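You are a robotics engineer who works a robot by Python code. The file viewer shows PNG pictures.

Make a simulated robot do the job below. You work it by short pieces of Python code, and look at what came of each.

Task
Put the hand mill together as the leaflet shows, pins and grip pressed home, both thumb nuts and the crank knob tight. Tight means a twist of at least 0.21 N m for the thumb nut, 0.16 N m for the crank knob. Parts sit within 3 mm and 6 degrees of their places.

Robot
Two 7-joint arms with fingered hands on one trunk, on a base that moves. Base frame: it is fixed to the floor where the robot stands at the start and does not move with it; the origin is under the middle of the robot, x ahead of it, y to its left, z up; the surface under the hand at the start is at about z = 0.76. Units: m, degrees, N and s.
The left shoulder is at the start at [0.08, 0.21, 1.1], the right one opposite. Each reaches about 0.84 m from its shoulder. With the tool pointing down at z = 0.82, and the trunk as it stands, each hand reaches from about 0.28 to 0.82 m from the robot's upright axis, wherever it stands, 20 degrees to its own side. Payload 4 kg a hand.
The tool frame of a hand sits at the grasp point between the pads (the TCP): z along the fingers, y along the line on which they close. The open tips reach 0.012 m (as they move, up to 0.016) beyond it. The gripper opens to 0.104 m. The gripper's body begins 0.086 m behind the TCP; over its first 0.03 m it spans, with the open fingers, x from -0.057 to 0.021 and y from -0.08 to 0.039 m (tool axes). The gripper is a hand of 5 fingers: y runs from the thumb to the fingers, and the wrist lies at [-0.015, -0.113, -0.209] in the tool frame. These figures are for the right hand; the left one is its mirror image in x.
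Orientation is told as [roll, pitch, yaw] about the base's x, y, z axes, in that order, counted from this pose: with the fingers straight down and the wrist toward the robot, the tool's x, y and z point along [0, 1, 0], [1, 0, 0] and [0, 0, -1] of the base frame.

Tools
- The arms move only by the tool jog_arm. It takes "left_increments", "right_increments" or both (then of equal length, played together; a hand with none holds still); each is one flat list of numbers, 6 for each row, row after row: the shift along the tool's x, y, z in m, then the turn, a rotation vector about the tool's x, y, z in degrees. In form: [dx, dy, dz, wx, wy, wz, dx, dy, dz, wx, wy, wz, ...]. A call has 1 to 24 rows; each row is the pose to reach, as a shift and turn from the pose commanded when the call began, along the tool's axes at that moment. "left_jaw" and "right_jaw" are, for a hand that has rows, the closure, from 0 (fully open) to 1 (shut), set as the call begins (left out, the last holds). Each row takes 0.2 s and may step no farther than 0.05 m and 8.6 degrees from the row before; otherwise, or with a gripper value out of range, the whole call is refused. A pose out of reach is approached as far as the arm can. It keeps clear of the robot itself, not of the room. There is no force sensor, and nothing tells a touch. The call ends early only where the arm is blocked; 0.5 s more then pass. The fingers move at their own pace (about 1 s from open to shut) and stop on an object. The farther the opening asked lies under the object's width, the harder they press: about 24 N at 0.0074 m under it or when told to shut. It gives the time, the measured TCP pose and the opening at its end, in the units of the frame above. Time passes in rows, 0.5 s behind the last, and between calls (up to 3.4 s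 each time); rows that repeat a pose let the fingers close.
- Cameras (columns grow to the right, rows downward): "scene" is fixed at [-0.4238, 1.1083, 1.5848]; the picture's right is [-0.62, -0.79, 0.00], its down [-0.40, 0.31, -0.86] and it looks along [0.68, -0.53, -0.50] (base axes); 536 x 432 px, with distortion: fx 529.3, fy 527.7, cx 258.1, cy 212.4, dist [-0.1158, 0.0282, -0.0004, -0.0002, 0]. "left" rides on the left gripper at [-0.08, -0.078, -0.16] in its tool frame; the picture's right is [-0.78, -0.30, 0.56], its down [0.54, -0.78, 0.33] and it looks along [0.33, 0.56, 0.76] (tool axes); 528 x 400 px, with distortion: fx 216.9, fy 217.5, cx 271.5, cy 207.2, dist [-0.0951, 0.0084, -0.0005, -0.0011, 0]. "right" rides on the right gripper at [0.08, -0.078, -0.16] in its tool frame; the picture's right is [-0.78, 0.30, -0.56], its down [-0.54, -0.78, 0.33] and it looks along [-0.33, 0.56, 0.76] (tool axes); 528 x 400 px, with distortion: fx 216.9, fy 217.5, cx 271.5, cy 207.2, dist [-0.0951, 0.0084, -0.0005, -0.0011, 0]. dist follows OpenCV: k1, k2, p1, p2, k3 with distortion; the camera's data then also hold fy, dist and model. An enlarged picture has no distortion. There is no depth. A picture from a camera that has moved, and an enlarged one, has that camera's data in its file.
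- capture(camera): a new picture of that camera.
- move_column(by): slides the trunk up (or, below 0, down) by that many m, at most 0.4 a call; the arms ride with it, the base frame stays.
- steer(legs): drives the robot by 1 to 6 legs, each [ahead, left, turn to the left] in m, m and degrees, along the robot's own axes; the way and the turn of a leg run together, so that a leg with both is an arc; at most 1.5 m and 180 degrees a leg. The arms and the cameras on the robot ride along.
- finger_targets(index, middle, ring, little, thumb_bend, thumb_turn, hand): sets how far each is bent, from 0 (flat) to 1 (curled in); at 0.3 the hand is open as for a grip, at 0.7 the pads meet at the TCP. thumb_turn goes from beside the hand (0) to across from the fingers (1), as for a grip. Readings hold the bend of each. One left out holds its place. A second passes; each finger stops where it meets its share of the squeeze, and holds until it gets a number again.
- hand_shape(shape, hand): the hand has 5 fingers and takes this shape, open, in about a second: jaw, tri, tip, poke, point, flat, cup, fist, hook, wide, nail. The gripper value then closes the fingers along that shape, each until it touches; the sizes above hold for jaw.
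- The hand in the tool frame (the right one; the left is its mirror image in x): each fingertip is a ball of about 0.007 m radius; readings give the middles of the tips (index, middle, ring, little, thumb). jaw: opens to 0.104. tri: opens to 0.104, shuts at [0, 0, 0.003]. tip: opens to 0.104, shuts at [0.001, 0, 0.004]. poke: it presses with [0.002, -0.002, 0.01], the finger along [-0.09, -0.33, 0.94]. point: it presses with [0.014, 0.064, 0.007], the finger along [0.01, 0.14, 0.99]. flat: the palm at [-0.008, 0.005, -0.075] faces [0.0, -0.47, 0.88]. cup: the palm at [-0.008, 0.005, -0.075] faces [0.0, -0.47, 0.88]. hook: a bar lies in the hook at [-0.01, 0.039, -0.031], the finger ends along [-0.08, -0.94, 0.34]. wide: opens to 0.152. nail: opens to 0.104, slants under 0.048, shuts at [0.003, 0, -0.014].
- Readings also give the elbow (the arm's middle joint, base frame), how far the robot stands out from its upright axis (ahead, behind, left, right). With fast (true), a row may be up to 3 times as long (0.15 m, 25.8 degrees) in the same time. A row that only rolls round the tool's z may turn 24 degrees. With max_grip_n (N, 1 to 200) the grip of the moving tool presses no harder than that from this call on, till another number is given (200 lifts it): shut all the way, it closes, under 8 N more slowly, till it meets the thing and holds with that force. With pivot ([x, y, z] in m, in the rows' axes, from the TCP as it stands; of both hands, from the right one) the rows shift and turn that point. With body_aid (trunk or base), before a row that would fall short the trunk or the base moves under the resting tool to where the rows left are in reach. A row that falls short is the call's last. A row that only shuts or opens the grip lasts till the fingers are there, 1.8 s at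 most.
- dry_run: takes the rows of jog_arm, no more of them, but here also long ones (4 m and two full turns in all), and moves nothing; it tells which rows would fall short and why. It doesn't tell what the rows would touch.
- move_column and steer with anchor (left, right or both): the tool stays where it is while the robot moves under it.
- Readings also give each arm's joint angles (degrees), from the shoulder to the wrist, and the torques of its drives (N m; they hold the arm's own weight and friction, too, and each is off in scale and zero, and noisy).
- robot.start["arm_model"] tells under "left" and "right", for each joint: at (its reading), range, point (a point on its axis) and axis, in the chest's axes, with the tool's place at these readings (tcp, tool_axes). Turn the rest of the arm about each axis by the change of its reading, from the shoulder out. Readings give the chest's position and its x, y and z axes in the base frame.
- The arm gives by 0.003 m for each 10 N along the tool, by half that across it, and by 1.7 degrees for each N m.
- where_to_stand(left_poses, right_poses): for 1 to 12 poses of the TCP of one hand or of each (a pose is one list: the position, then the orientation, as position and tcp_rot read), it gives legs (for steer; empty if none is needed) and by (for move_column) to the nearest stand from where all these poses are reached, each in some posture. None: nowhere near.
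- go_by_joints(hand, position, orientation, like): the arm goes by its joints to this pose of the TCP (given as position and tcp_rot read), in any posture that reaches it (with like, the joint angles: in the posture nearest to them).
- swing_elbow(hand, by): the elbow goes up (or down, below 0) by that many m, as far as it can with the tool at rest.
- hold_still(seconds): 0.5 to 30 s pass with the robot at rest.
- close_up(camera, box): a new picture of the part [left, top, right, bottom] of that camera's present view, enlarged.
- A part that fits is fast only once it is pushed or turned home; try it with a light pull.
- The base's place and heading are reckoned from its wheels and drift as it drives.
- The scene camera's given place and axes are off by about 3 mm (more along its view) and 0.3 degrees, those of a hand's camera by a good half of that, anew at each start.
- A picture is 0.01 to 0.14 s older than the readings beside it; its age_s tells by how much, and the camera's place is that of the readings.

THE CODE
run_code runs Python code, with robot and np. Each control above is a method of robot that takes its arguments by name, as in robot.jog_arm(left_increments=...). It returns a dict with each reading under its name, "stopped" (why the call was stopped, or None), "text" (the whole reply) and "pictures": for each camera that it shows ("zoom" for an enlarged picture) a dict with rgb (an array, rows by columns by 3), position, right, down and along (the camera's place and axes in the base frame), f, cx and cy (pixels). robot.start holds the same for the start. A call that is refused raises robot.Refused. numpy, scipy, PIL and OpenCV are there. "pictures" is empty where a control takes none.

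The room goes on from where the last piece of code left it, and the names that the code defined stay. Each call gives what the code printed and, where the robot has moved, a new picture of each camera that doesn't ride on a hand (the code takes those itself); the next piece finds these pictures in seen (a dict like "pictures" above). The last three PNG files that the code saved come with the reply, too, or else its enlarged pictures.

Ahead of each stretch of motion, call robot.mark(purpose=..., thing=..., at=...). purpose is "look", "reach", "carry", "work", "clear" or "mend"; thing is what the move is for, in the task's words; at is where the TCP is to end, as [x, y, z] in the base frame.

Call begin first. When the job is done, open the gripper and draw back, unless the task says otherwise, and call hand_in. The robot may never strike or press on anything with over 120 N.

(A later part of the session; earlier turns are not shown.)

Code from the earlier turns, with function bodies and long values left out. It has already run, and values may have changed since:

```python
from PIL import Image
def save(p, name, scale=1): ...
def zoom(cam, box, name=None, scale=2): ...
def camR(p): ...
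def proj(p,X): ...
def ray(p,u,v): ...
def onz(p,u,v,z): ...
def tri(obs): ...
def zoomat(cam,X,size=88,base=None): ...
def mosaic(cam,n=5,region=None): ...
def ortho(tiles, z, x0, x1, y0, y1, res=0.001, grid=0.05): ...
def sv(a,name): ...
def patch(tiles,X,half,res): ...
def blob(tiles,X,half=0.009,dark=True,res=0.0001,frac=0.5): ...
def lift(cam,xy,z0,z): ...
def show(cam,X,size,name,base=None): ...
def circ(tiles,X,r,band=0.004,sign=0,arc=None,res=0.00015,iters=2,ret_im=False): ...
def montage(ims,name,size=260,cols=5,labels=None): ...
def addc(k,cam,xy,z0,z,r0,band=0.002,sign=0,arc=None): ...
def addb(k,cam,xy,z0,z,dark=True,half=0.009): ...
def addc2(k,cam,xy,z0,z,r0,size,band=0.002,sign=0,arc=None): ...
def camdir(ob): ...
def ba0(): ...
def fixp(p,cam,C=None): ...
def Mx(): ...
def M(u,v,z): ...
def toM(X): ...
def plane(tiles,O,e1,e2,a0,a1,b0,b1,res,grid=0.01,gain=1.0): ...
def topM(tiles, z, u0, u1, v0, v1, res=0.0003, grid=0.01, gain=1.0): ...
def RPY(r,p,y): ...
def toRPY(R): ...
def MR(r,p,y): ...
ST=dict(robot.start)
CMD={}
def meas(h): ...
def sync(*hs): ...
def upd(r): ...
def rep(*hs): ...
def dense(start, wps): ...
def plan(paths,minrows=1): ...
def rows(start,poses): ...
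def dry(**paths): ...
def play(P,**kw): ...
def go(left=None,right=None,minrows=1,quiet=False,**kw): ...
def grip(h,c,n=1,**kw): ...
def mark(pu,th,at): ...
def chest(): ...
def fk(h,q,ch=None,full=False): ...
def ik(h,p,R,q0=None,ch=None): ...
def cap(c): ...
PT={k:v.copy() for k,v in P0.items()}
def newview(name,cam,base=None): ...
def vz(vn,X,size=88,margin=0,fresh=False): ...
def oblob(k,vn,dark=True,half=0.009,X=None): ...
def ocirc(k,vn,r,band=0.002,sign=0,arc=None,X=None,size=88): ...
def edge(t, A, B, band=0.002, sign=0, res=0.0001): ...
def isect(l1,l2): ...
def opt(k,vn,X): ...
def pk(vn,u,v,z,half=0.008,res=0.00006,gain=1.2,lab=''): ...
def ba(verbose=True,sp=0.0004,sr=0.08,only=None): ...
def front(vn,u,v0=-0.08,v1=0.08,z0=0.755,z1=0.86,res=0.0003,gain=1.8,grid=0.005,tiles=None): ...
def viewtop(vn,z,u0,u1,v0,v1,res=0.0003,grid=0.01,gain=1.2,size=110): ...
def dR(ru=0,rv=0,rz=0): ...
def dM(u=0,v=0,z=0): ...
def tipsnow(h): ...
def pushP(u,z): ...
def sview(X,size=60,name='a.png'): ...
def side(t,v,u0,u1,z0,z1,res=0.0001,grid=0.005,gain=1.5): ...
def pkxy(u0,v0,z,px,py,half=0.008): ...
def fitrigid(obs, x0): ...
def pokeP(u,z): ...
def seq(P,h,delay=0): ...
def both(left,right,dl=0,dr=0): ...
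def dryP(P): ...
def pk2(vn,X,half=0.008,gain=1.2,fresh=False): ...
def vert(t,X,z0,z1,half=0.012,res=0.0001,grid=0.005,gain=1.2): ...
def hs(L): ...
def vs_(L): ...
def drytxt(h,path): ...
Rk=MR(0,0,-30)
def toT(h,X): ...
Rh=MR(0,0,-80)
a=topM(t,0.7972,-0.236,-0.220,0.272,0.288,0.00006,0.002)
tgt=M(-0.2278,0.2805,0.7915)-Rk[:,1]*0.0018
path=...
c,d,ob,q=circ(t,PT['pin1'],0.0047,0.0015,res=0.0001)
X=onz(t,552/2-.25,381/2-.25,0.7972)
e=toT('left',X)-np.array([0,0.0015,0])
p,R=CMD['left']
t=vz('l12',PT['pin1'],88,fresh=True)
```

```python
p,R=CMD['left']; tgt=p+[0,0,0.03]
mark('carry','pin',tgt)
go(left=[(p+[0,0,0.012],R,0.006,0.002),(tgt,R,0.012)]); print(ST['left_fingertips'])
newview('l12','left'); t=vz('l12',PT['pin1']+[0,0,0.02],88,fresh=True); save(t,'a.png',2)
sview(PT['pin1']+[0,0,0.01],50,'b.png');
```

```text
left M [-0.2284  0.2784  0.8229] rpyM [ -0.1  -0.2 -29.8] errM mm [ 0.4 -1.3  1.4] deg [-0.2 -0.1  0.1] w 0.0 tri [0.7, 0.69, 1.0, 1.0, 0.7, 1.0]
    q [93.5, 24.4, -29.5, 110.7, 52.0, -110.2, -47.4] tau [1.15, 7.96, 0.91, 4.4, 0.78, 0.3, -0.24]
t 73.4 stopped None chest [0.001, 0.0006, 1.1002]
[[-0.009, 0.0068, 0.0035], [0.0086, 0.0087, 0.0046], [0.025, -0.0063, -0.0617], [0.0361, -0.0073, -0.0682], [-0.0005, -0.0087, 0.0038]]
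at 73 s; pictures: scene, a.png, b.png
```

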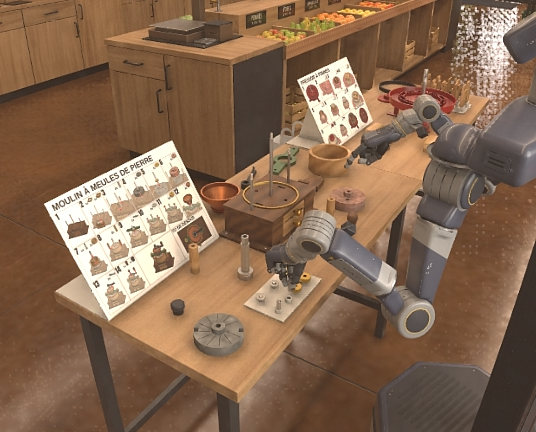

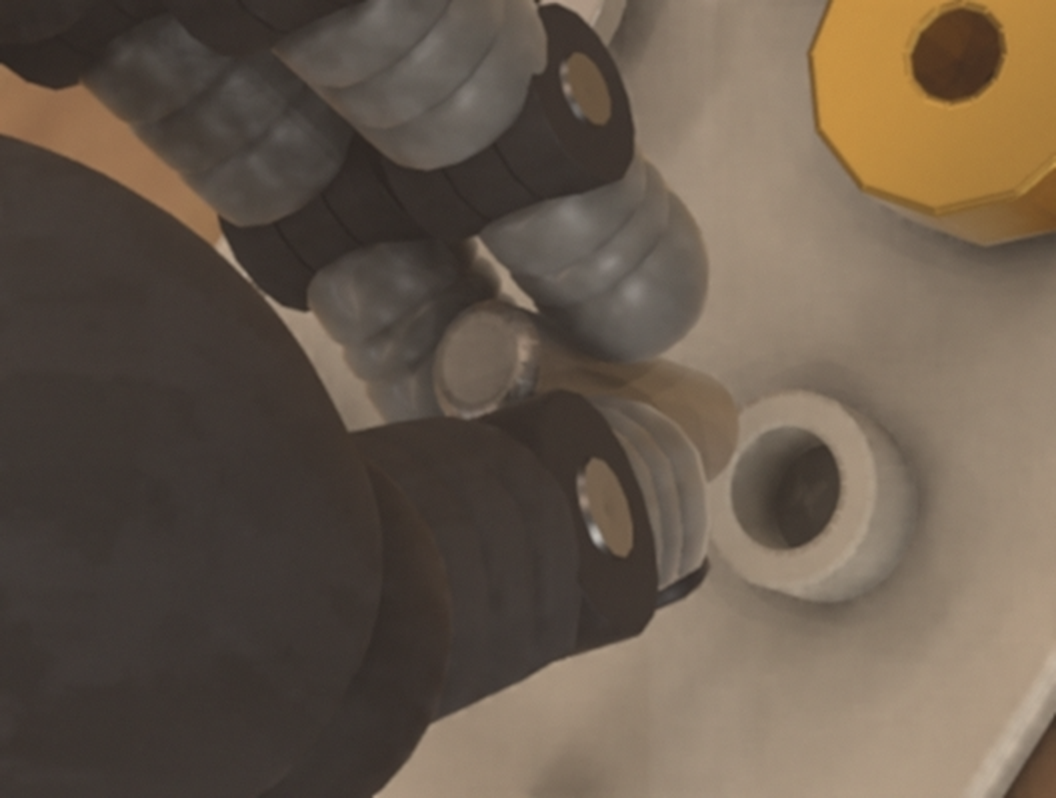

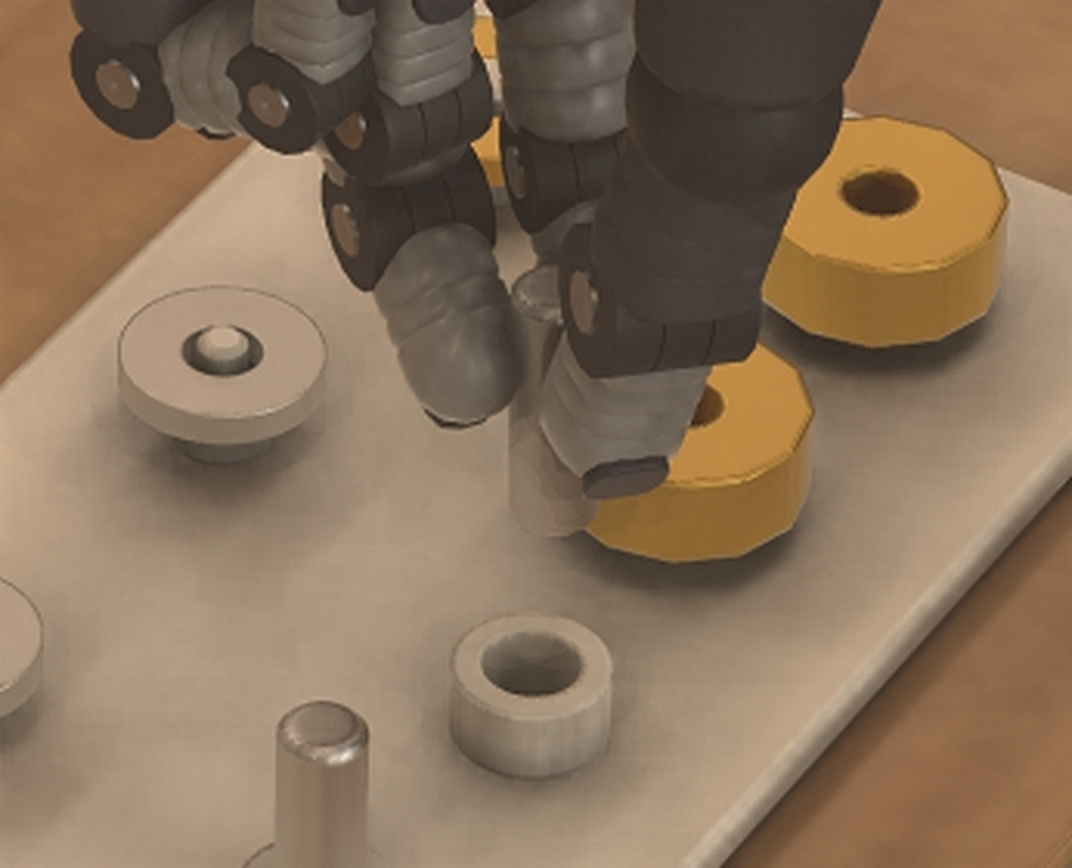

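```python
p,R=CMD['left']; tgt=M(0.0495,0.0,0.8855)-Rh[:,1]*0.0015
path=[(p+[0,0,0.07],R,0.04,0.05),(M(-0.08,0.19,1.005),MR(0,0,-55),0.045,0.06),(M(0.058,0.09,1.005),Rh,0.045,0.04),(M(0.052,0.002,0.95),Rh,0.04,0.03),(tgt,Rh,0.02)]
mark('carry','pin',tgt)
go(left=path); print(ST['left_fingertips'])
def pinlook(X):
    newview('lx','left'); newview('rx','right')
    tl=vz('lx',X,88,fresh=True); tr=vz('rx',X,60,fresh=True); ts=sview(X,50,None)
    save(tl,'a.png',2); sv(hs([vert(tr,X,0.845,0.900,0.015,0.00007,0.005,1.5),vert(ts,X,0.845,0.900,0.015,0.00007,0.005,1.5)]),'b.png')
    for t in (tr,ts):
        d=toM(X)-toM(t['position']); print('right axis (u,v)',np.array([d[1],-d[0]])/np.hypot(*d[:2]),'slope',-d[2]/np.hypot(*d[:2]))
    return tl,tr,ts
tl,tr,ts=pinlook(M(0.0495,0,0.865))
```

```text
left M [0.0494 0.0018 0.8879] rpyM [  0.2   0.  -79.9] errM mm [0.2 0.3 2.4] deg [ 0.  -0.2  0.1] w 0.0 tri [0.69, 0.69, 1.0, 1.0, 0.7, 1.0]
    q [33.0, 77.9, -50.2, 37.4, 83.7, -85.5, -63.5] tau [0.84, 16.62, 2.56, 4.22, 0.87, 0.14, -0.23]
t 78.2 stopped None chest [0.0037, 0.0009, 1.0966]
[[-0.008, 0.0072, 0.0045], [0.0088, 0.0073, 0.0038], [0.0251, -0.0052, -0.0633], [0.0375, -0.0067, -0.0692], [-0.0014, -0.0081, 0.0021]]
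right axis (u,v) [ 0.4566 -0.8897] slope 0.4313290804562324
right axis (u,v) [-0.8324 -0.5541] slope 0.5290115813810048
at 78 s; pictures: scene, a.png, b.png
```

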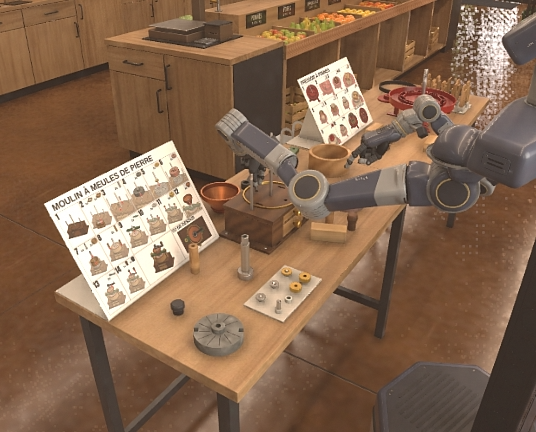

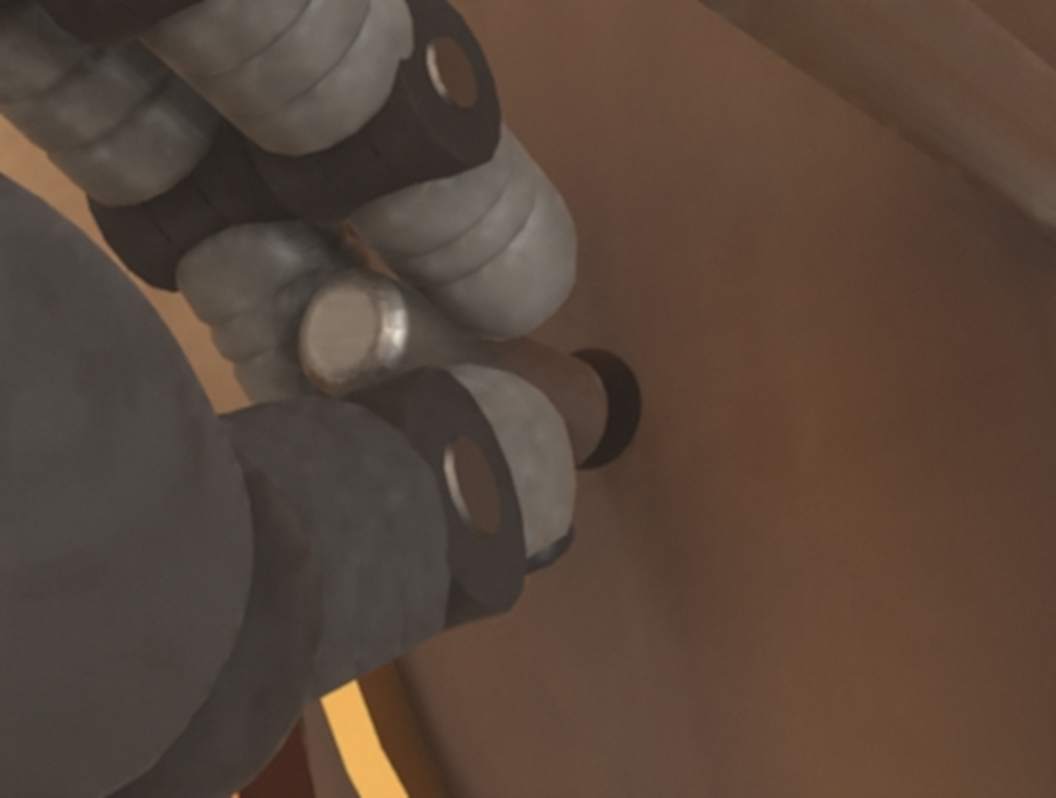

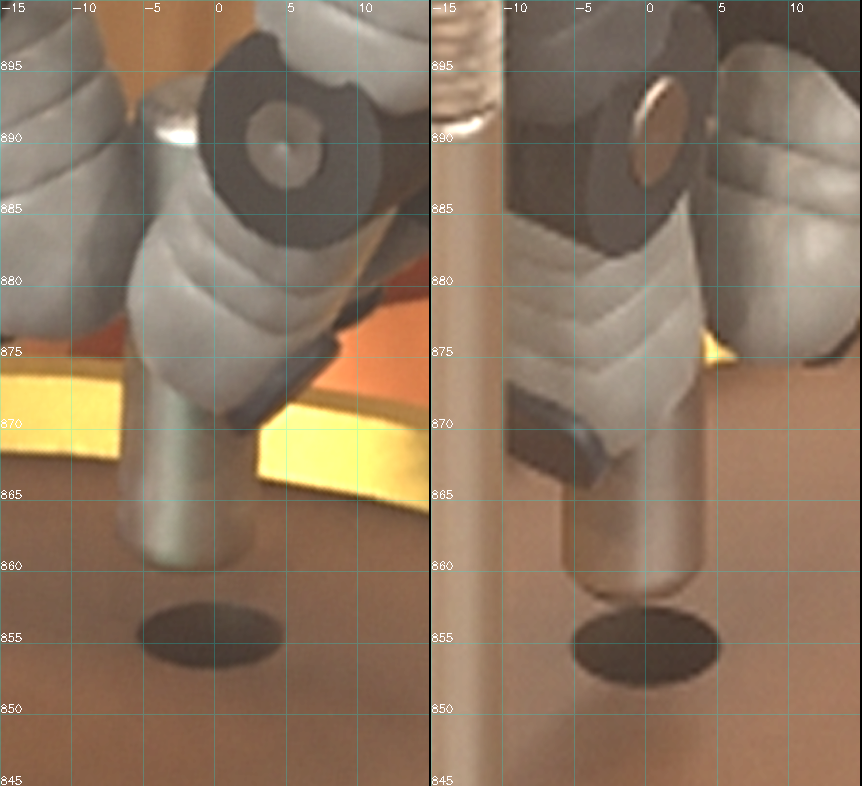

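```python
p,R=CMD['left']; tgt=p+dM(0.00025,-0.0012,-0.0045)
mark('carry','pin',tgt)
go(left=[(tgt,dR(-1.5,0,0)@R,0.004)])
tl,tr,ts=pinlook(M(0.0495,0,0.865))
```

```text
left M [ 0.0483 -0.0004  0.882 ] rpyM [ -0.2  -1.5 -79.9] errM mm [-1.2 -0.7  1. ] deg [-0.  -0.1  0. ] w 0.0 tri [0.69, 0.69, 1.0, 1.0, 0.7, 1.0]
    q [33.2, 76.9, -49.6, 37.4, 84.2, -85.1, -64.1] tau [0.67, 16.88, 2.77, 4.65, 0.93, 0.1, -0.27]
t 79.0 stopped None chest [0.0039, 0.0008, 1.0966]
right axis (u,v) [ 0.4567 -0.8896] slope 0.43116840584290694
right axis (u,v) [-0.8324 -0.5541] slope 0.5290115813810048
at 79 s; pictures: scene, a.png, b.png
```

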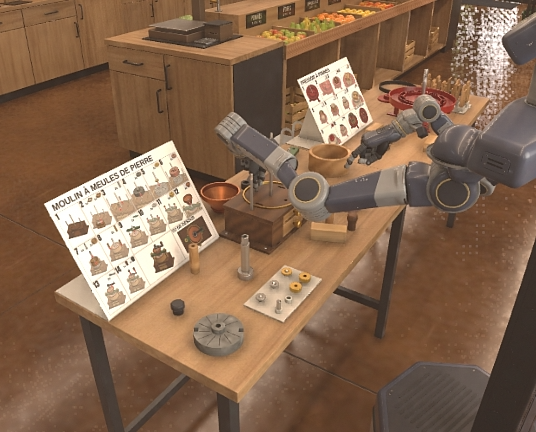

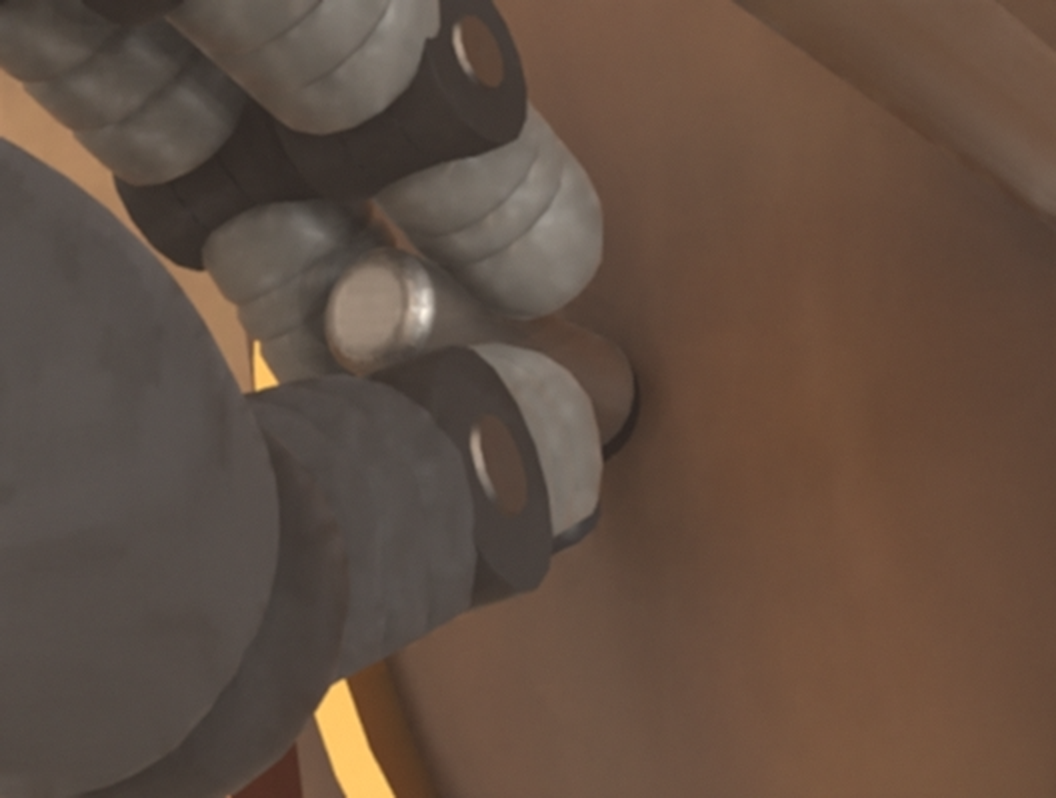

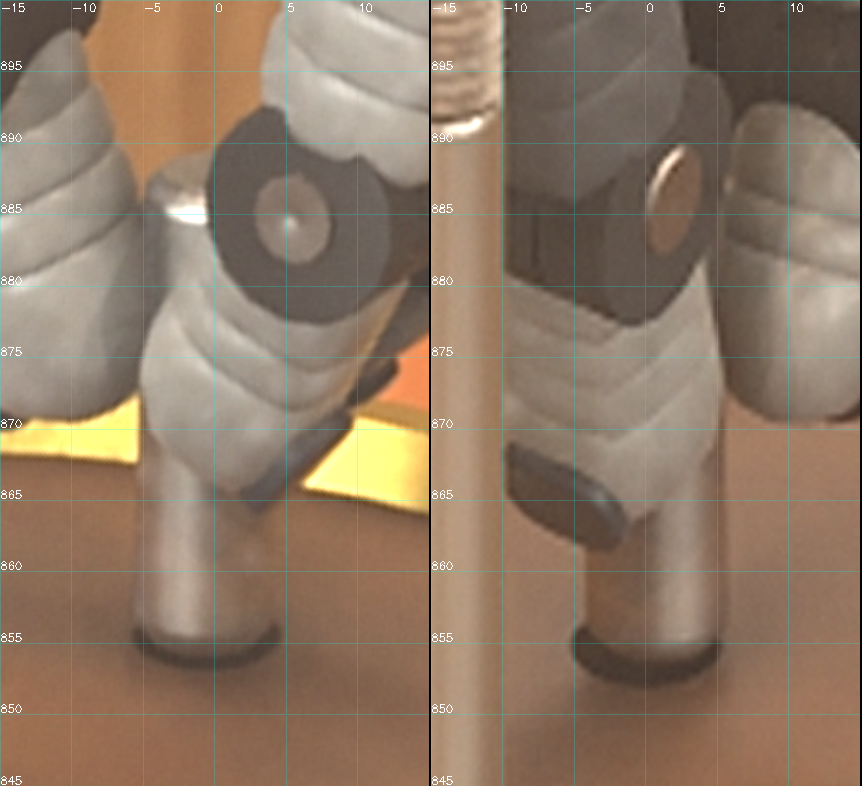

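```python
p,R=CMD['left']; tgt=p+dM(0.0005,0,-0.009)
mark('work','pin',tgt)
go(left=[(p+dM(0.0005,0,-0.001),R,0.002,0.0003),(tgt,R,0.003)]); print(ST['left_fingertips'])
tl,tr,ts=pinlook(M(0.0495,0,0.865))
```

```text
left M [ 0.0496 -0.0001  0.8756] rpyM [ -0.1  -1.7 -80. ] errM mm [-0.4 -0.4  3.6] deg [-0.2 -0.2  0.1] w 0.0 tri [0.7, 0.7, 1.0, 1.0, 0.7, 1.0]
    q [32.9, 76.4, -49.5, 36.7, 83.9, -84.4, -64.9] tau [0.02, 14.76, 1.08, 3.32, 0.54, -0.08, -0.34]
t 80.3 stopped None chest [0.0026, 0.0019, 1.0971]
[[-0.008, 0.0072, 0.0045], [0.009, 0.0067, 0.0041], [0.0251, -0.0052, -0.0633], [0.0372, -0.0064, -0.0694], [-0.0014, -0.0081, 0.0021]]
right axis (u,v) [ 0.4563 -0.8898] slope 0.4308215813901183
right axis (u,v) [-0.8324 -0.5541] slope 0.5290115813810048
at 80 s; pictures: scene, a.png, b.png
```

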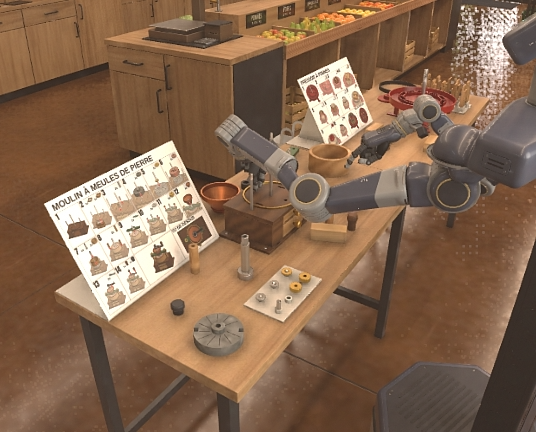

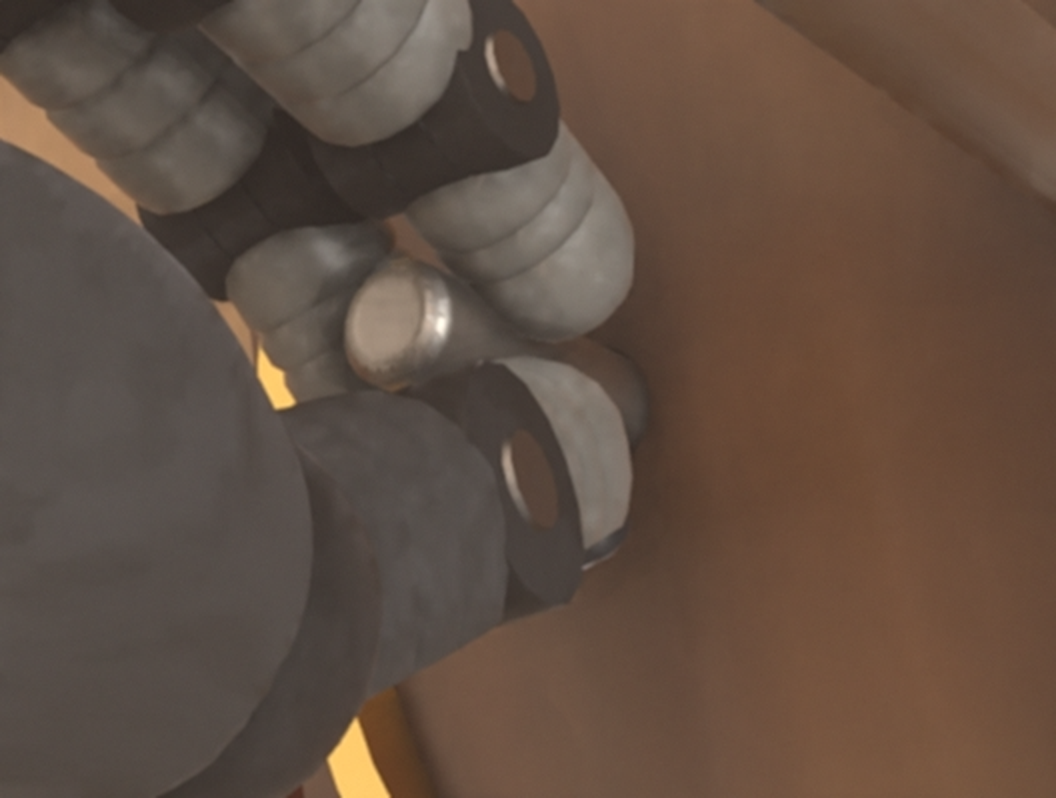

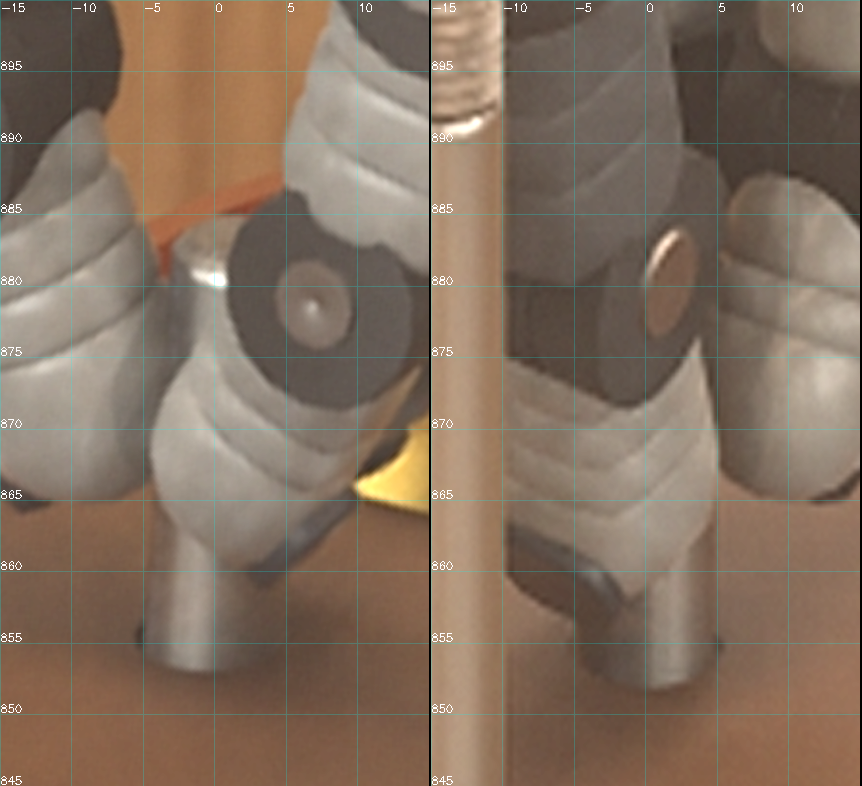

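```python
p,R=CMD['left']; tgt=p+dM(-0.0007,0.0011,0.0005)
mark('work','pin',tgt)
go(left=[(tgt,R,0.002)])
tl,tr,ts=pinlook(M(0.0495,0,0.865)); a=np.array(Image.open('b.png'))
p,R=CMD['left']
grip('left',0.75)
mark('reach','pin',p+[0,0,0.03])
go(left=[(p+[0,0,0.032],Rh,0.015)])
upd(robot.hand_shape(shape='poke',hand='left')); print(ST['left_fingertips'],ST['left_bend'])
tl,tr,ts=pinlook(M(0.0495,0,0.875)); sv(a,'c.png')
```

```text
left M [0.0487 0.0004 0.8746] rpyM [  0.   -1.7 -79.9] errM mm [-0.6 -1.   2.1] deg [-0.2 -0.3  0.1] w 0.0 tri [0.7, 0.7, 1.0, 1.0, 0.7, 1.0]
    q [33.2, 76.2, -49.5, 37.4, 83.8, -84.4, -64.7] tau [0.92, 14.54, 1.28, 3.7, 0.49, -0.28, -0.25]
t 80.8 stopped None chest [0.0028, 0.0019, 1.0971]
right axis (u,v) [ 0.4565 -0.8897] slope 0.43112034279205097
right axis (u,v) [-0.8324 -0.5541] slope 0.5290115813810048
left M [0.0489 0.001  0.872 ] rpyM [ -0.3  -1.6 -79.8] errM mm [-0.4 -0.3 -0.5] deg [-0.1  0.   0.1] w 0.0283 tri [0.6, 0.6, 0.95, 0.96, 0.59, 1.0]
    q [33.3, 75.9, -49.6, 37.5, 83.8, -84.4, -64.7] tau [0.8, 17.02, 2.36, 4.38, 0.89, 0.06, -0.25]
t 81.9 stopped None chest [0.0038, 0.0003, 1.0973]
    tips [[-0.008, 0.0203, 0.0033], [0.0087, 0.0207, 0.0043], [0.025, -0.008, -0.0546], [0.0359, -0.0081, -0.0617], [0.0004, -0.0219, 0.0033]]
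left M [0.0483 0.0017 0.9044] rpyM [ -0.   -0.1 -79.9] errM mm [-1.   0.3 -0.1] deg [-0.1 -0.   0.1] w 0.0282 tri [0.6, 0.6, 0.95, 0.96, 0.59, 1.0]
    q [32.7, 79.5, -48.9, 37.1, 83.3, -87.4, -62.3] tau [0.88, 16.63, 2.11, 4.36, 0.9, 0.05, -0.29]
t 83.1 stopped None chest [0.0037, 0.0003, 1.0973]
[[-0.003, -0.0054, 0.0008], [0.0089, -0.0045, -0.0424], [0.0253, -0.0069, -0.0501], [0.0391, -0.009, -0.0561], [-0.0162, 0.0037, -0.0369]] [0.73, 0.9, 0.93, 0.93, 1.0, 0.86]
right axis (u,v) [ 0.452 -0.892] slope 0.40842370132905503
right axis (u,v) [-0.8324 -0.5541] slope 0.5216600627411851
at 85 s; pictures: scene, a.png, b.png, c.png
```

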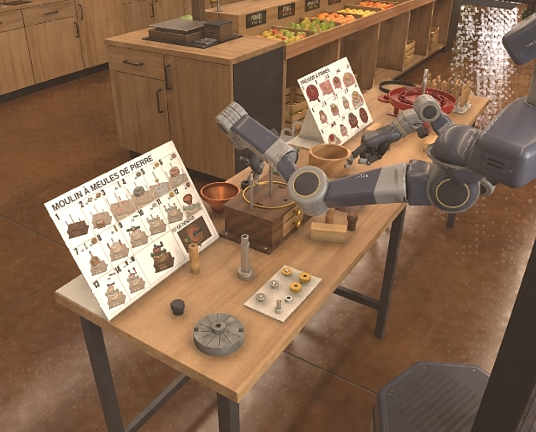

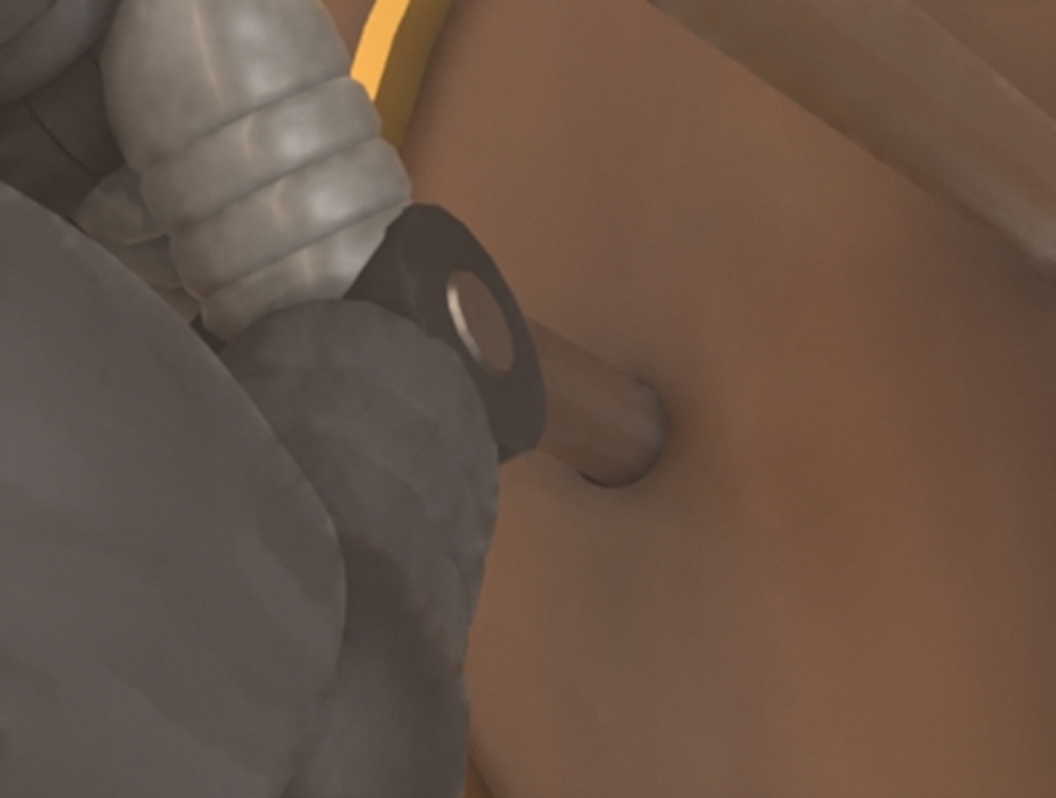

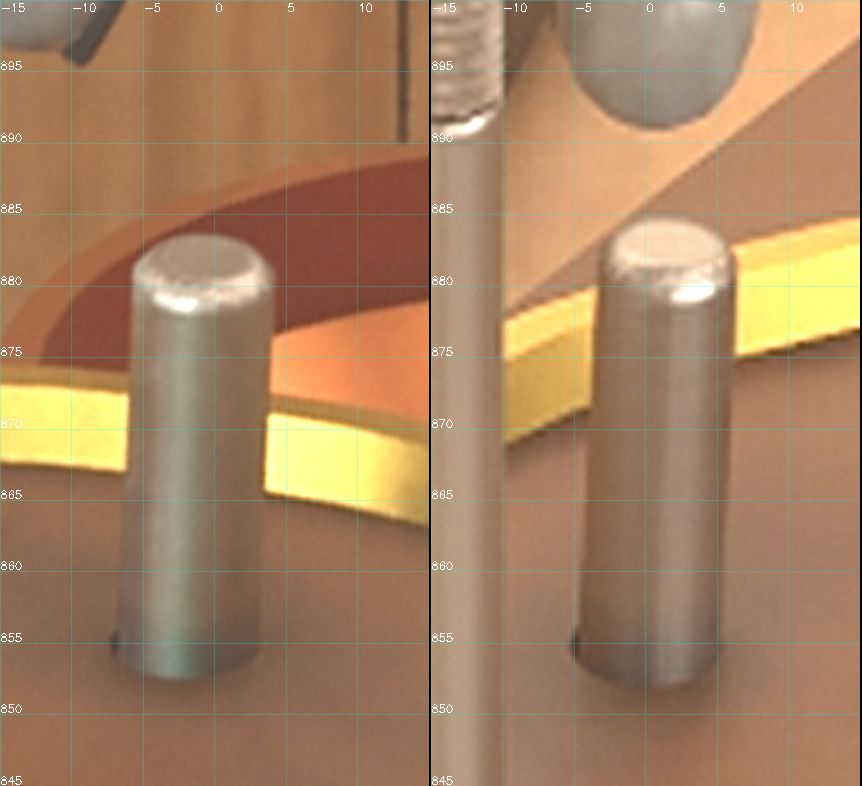

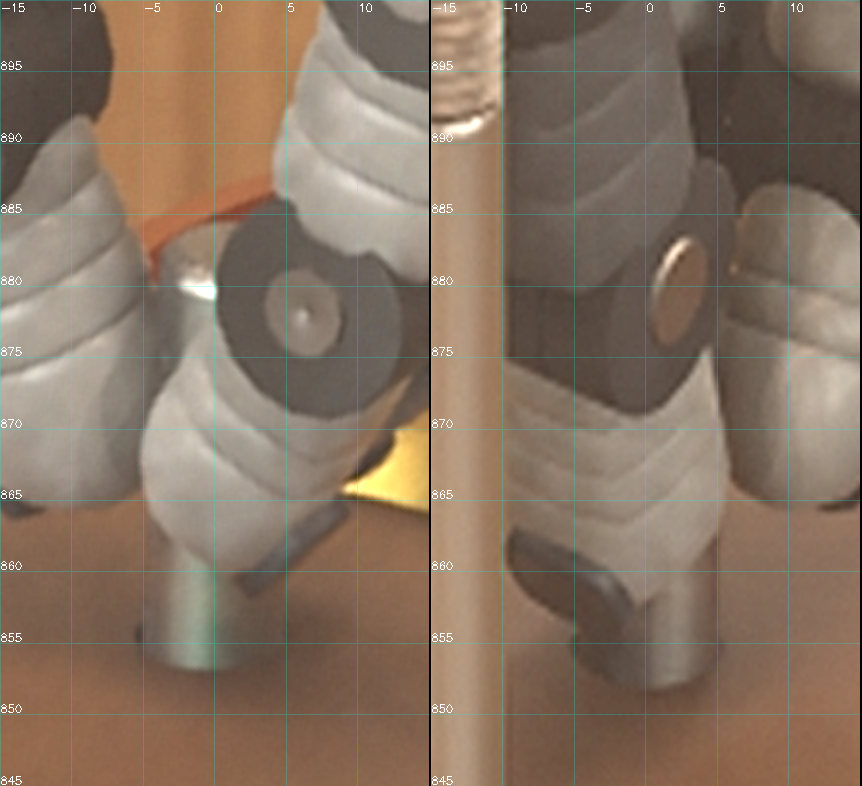

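```python
print(toM(tipsnow('left')[0]))
X=M(0.0495,0,0.89)
tr=vz('rx',X,60,fresh=True); ts=sview(X,50,None)
sv(hs([vert(tr,X,0.85,0.93,0.03,0.0001,0.005,1.5),vert(ts,X,0.85,0.93,0.03,0.0001,0.005,1.5)]),'b.png')
```

```text
[[ 0.0444  0.0068  0.904 ]
 [ 0.0561  0.007   0.947 ]
 [ 0.072   0.0133  0.956 ]
 [ 0.085   0.0173  0.961 ]
 [ 0.033  -0.0052  0.942 ]]
at 85 s; pictures: scene, b.png
```

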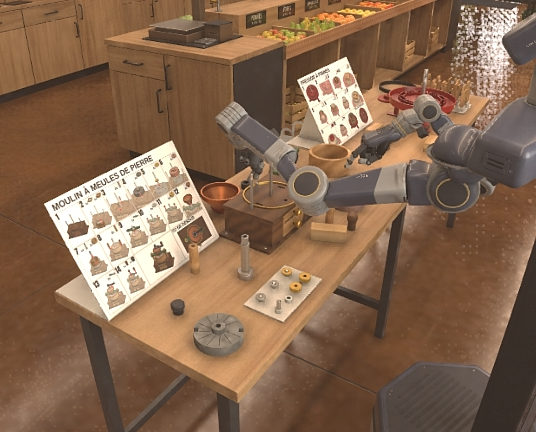

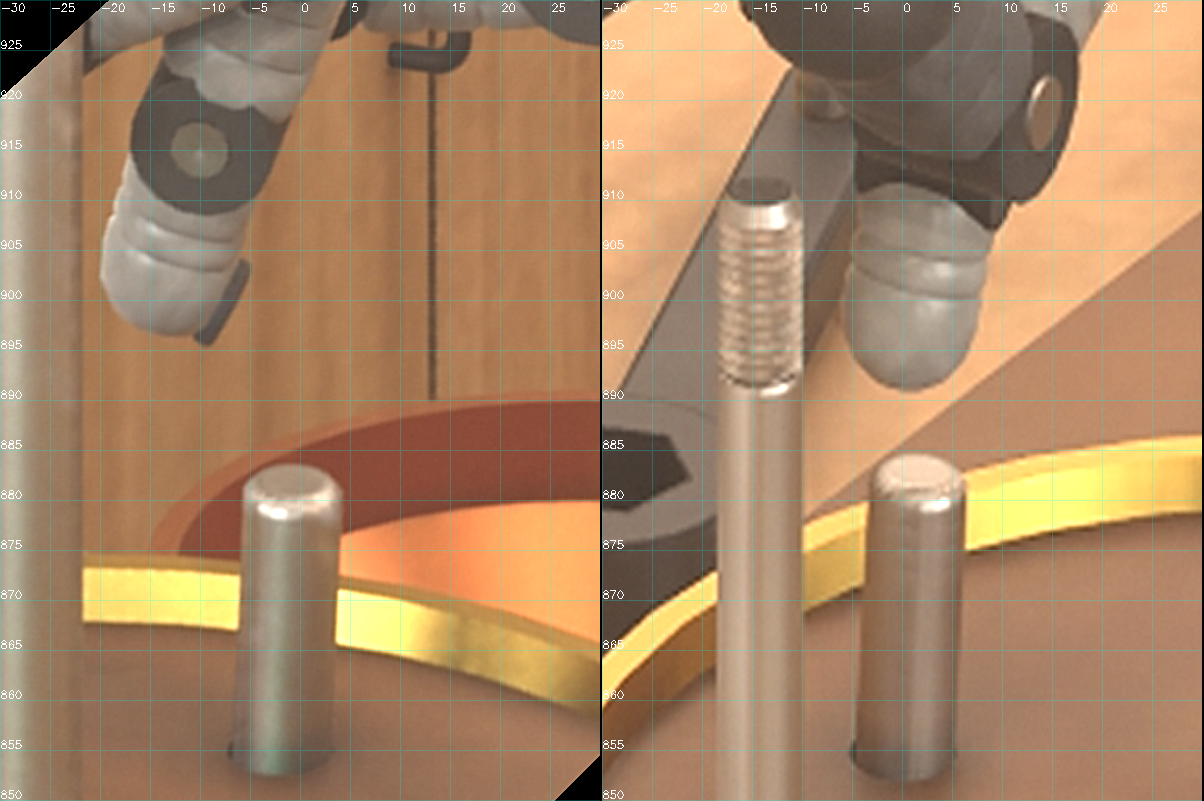

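```python
p,R=CMD['left']; p1=p+dM(0.0057,-0.0085,-0.010); tgt=p1+[0,0,-0.014]
mark('work','pin',tgt)
go(left=[(p1,R,0.008,0.001),(tgt,R,0.004)]); print(ST['left_fingertips'][0],ST['left_bend'])
def sidelook(X,z0,z1,half=0.025,res=0.0001,name='b.png'):
    newview('rx','right'); tr=vz('rx',X,60,fresh=True); ts=sview(X,50,None)
    sv(hs([vert(tr,X,z0,z1,half,res,0.005,1.5),vert(ts,X,z0,z1,half,res,0.005,1.5)]),name)
sidelook(M(0.0495,0,0.88),0.85,0.91)
```

```text
left M [ 0.0528 -0.0085  0.888 ] rpyM [  0.   -0.3 -80. ] errM mm [-2.2 -1.4  7.5] deg [-0.3 -0.1  0. ] w 0.0001 poke [0.74, 0.93, 0.95, 0.96, 1.0, 0.86]
    q [30.3, 78.8, -48.8, 33.8, 82.6, -85.2, -64.2] tau [1.83, 11.56, 0.07, 2.62, -0.36, -0.16, -0.38]
t 86.5 stopped None chest [0.0028, 0.0003, 1.0967]
[-0.0039, -0.0114, -0.0015] [0.74, 0.93, 0.95, 0.96, 1.0, 0.86]
at 87 s; pictures: scene, b.png
```

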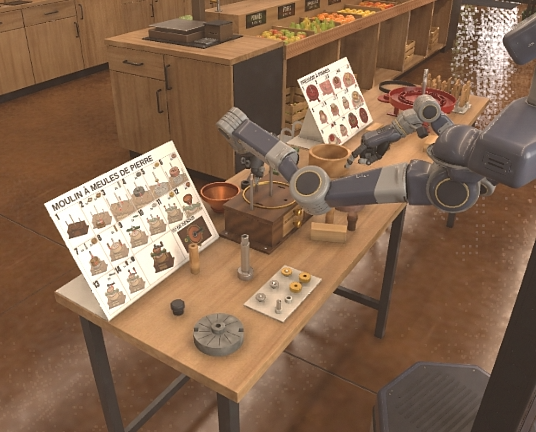

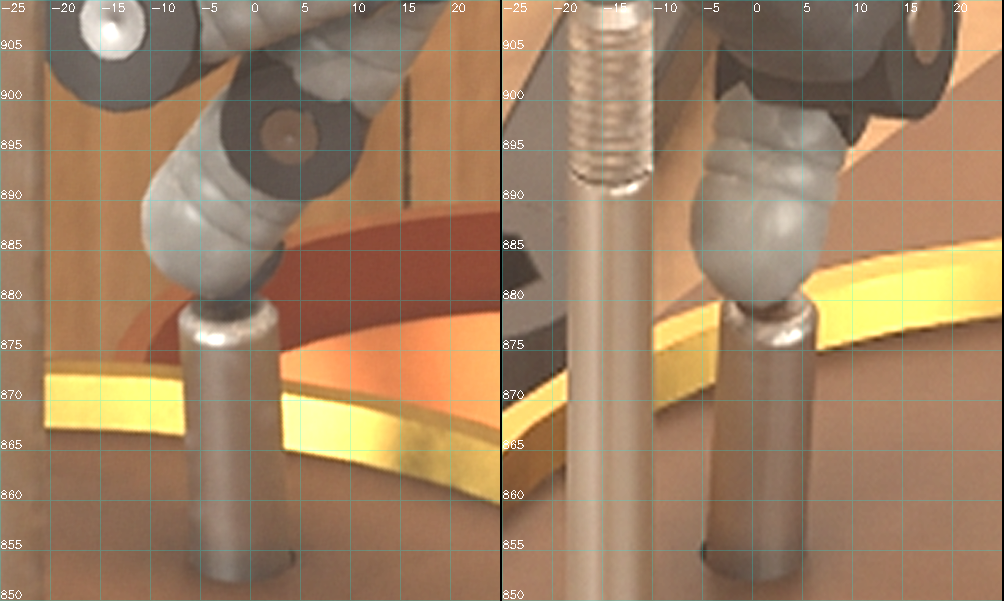

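```python
p,R=CMD['left']; Rh2=MR(0,0,-86)
mark('work','pin',p+[0,0,0.02])
go(left=[(p+[0,0,0.012],R,0.01,0.002),(M(0.054,0.018,0.903),Rh2,0.015)])
upd(robot.finger_targets(index=0.45,hand='left')); print(ST['left_fingertips'],ST['left_bend']); print(toM(tipsnow('left')[0]))
sidelook(M(0.0495,0,0.89),0.85,0.95,0.035,0.00012)
```

```text
left M [0.0532 0.0189 0.9035] rpyM [  0.1   0.  -86. ] errM mm [-0.8  0.9  0.5] deg [ 0.  -0.1  0. ] w 0.0001 poke [0.71, 0.93, 0.95, 0.96, 1.0, 1.0]
    q [30.7, 82.2, -47.4, 28.6, 83.9, -91.4, -72.7] tau [0.81, 17.61, 2.11, 4.74, 0.83, -0.09, -0.21]
t 88.0 stopped None chest [0.0037, 0.001, 1.0964]
[[-0.0042, 0.0057, 0.0052], [0.0096, -0.0042, -0.0468], [0.0255, -0.0069, -0.0553], [0.0383, -0.0082, -0.0622], [-0.005, -0.0037, -0.0409]] [0.67, 0.93, 0.95, 0.96, 1.0, 1.0]
[[0.0495 0.0125 0.898 ]
 [0.0616 0.0231 0.95  ]
 [0.0777 0.0272 0.958 ]
 [0.0901 0.0293 0.965 ]
 [0.047  0.0207 0.944 ]]
at 89 s; pictures: scene, b.png
```

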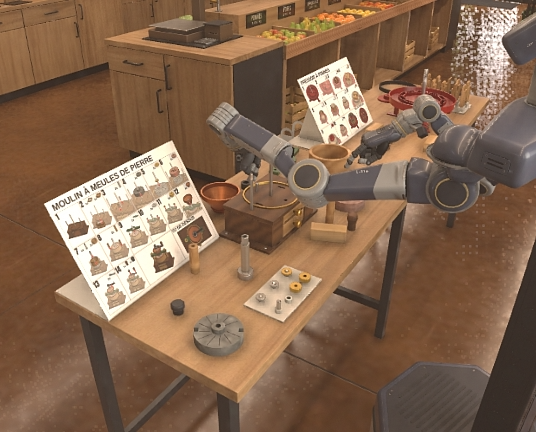

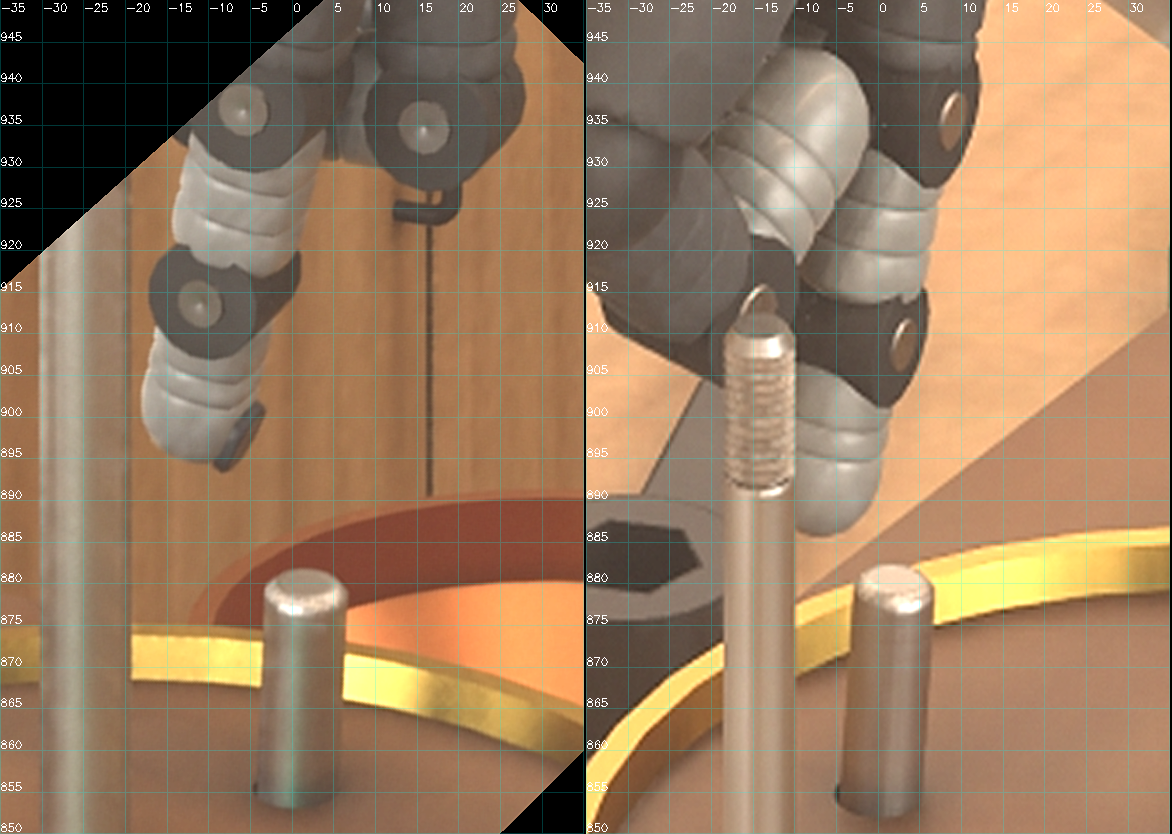

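```python
p,R=CMD['left']; p1=p+dM(-0.0003,-0.0135,-0.007); tgt=p1+[0,0,-0.018]
mark('work','pin',tgt)
go(left=[(p1,R,0.008,0.001),(tgt,R,0.004)]); print(ST['left_fingertips'][0],ST['left_bend'])
sidelook(M(0.0495,0,0.88),0.85,0.92)
```

```text
left M [0.0534 0.0017 0.8864] rpyM [  0.3  -0.4 -86. ] errM mm [-0.3 -2.8  8.4] deg [-0.4 -0.3  0.1] w 0.0294 fingers [0.71, 0.93, 0.95, 0.96, 1.0, 1.0]
    q [29.0, 80.3, -47.1, 28.0, 83.2, -88.8, -73.1] tau [1.66, 11.47, -1.12, 1.64, -0.77, -0.7, -0.42]
t 91.0 stopped None chest [0.0018, 0.0003, 1.0975]
[-0.0054, 0.008, 0.0018] [0.71, 0.93, 0.95, 0.96, 1.0, 1.0]
at 91 s; pictures: scene, b.png
```

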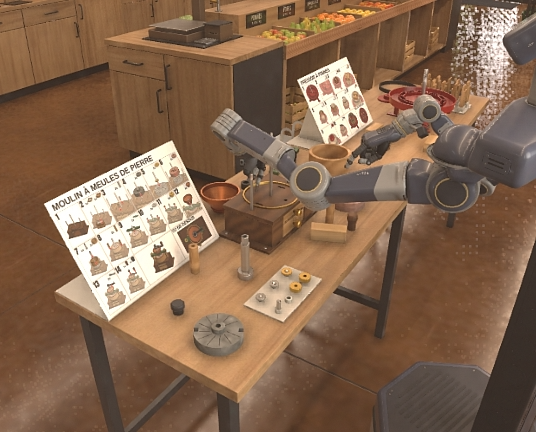

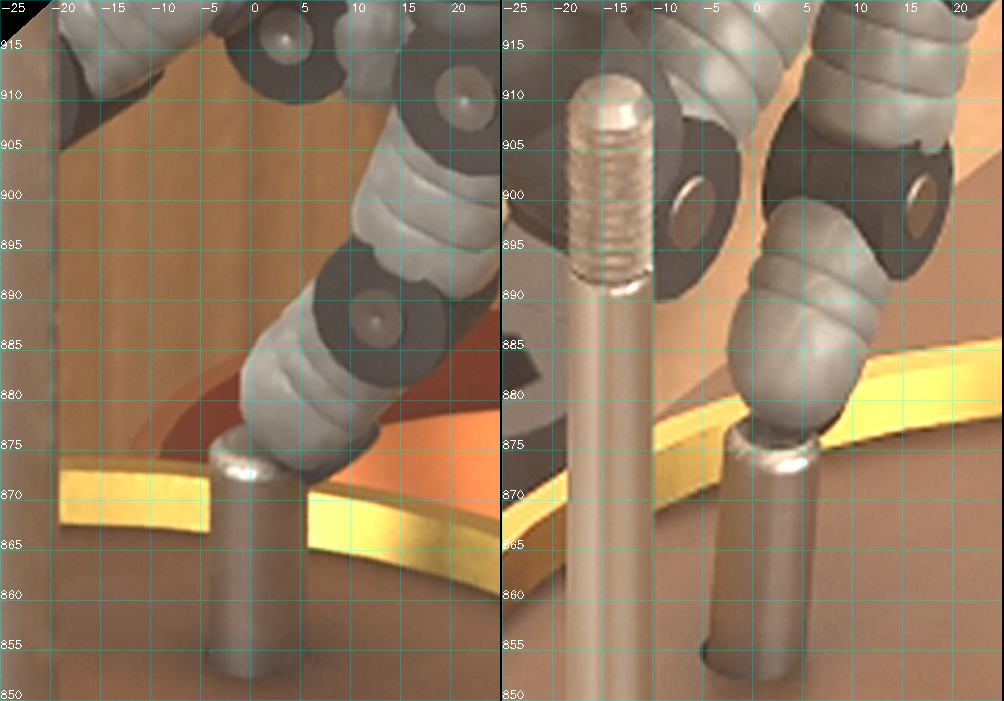

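```python
p,R=CMD['left']
thT=np.array([-0.0005,-0.0583,0.0011]); hov=M(0.0485,-0.0005,0.899)-R@thT
mark('work','pin',hov)
go(left=[(p+[0,0,0.024],R,0.012,0.004),(hov,R,0.03)],max_grip_n=200)
upd(robot.hand_shape(shape='tri',hand='left')); print(ST['left_fingertips'],ST['left_bend']); print(toM(tipsnow('left')[0]))
sidelook(M(0.0495,0,0.89),0.85,0.95,0.035,0.00012)
```

```text
left M [ 0.053  -0.0614  0.9019] rpyM [  0.    0.2 -85.8] errM mm [-0.1 -2.8  1.8] deg [0.2 0.  0.1] w 0.047 fingers [0.45, 0.93, 0.95, 0.96, 1.0, 1.0]
    q [22.1, 82.2, -47.3, 26.5, 82.0, -86.4, -67.8] tau [1.27, 17.82, 1.82, 4.45, 0.88, 0.03, -0.31]
t 92.7 stopped None chest [0.0036, 0.0004, 1.1008]
[[-0.0084, 0.058, 0.003], [0.0097, 0.052, 0.0058], [0.0255, -0.0069, -0.0553], [0.0376, -0.0077, -0.0627], [-0.0002, -0.056, 0.0022]] [0.31, 0.35, 0.95, 0.96, 0.33, 0.98]
[[ 0.0488 -0.1172  0.897 ]
 [ 0.0659 -0.1135  0.896 ]
 [ 0.077  -0.0497  0.955 ]
 [ 0.0884 -0.0472  0.962 ]
 [ 0.0485  0.0001  0.898 ]]
at 94 s; pictures: scene, b.png
```

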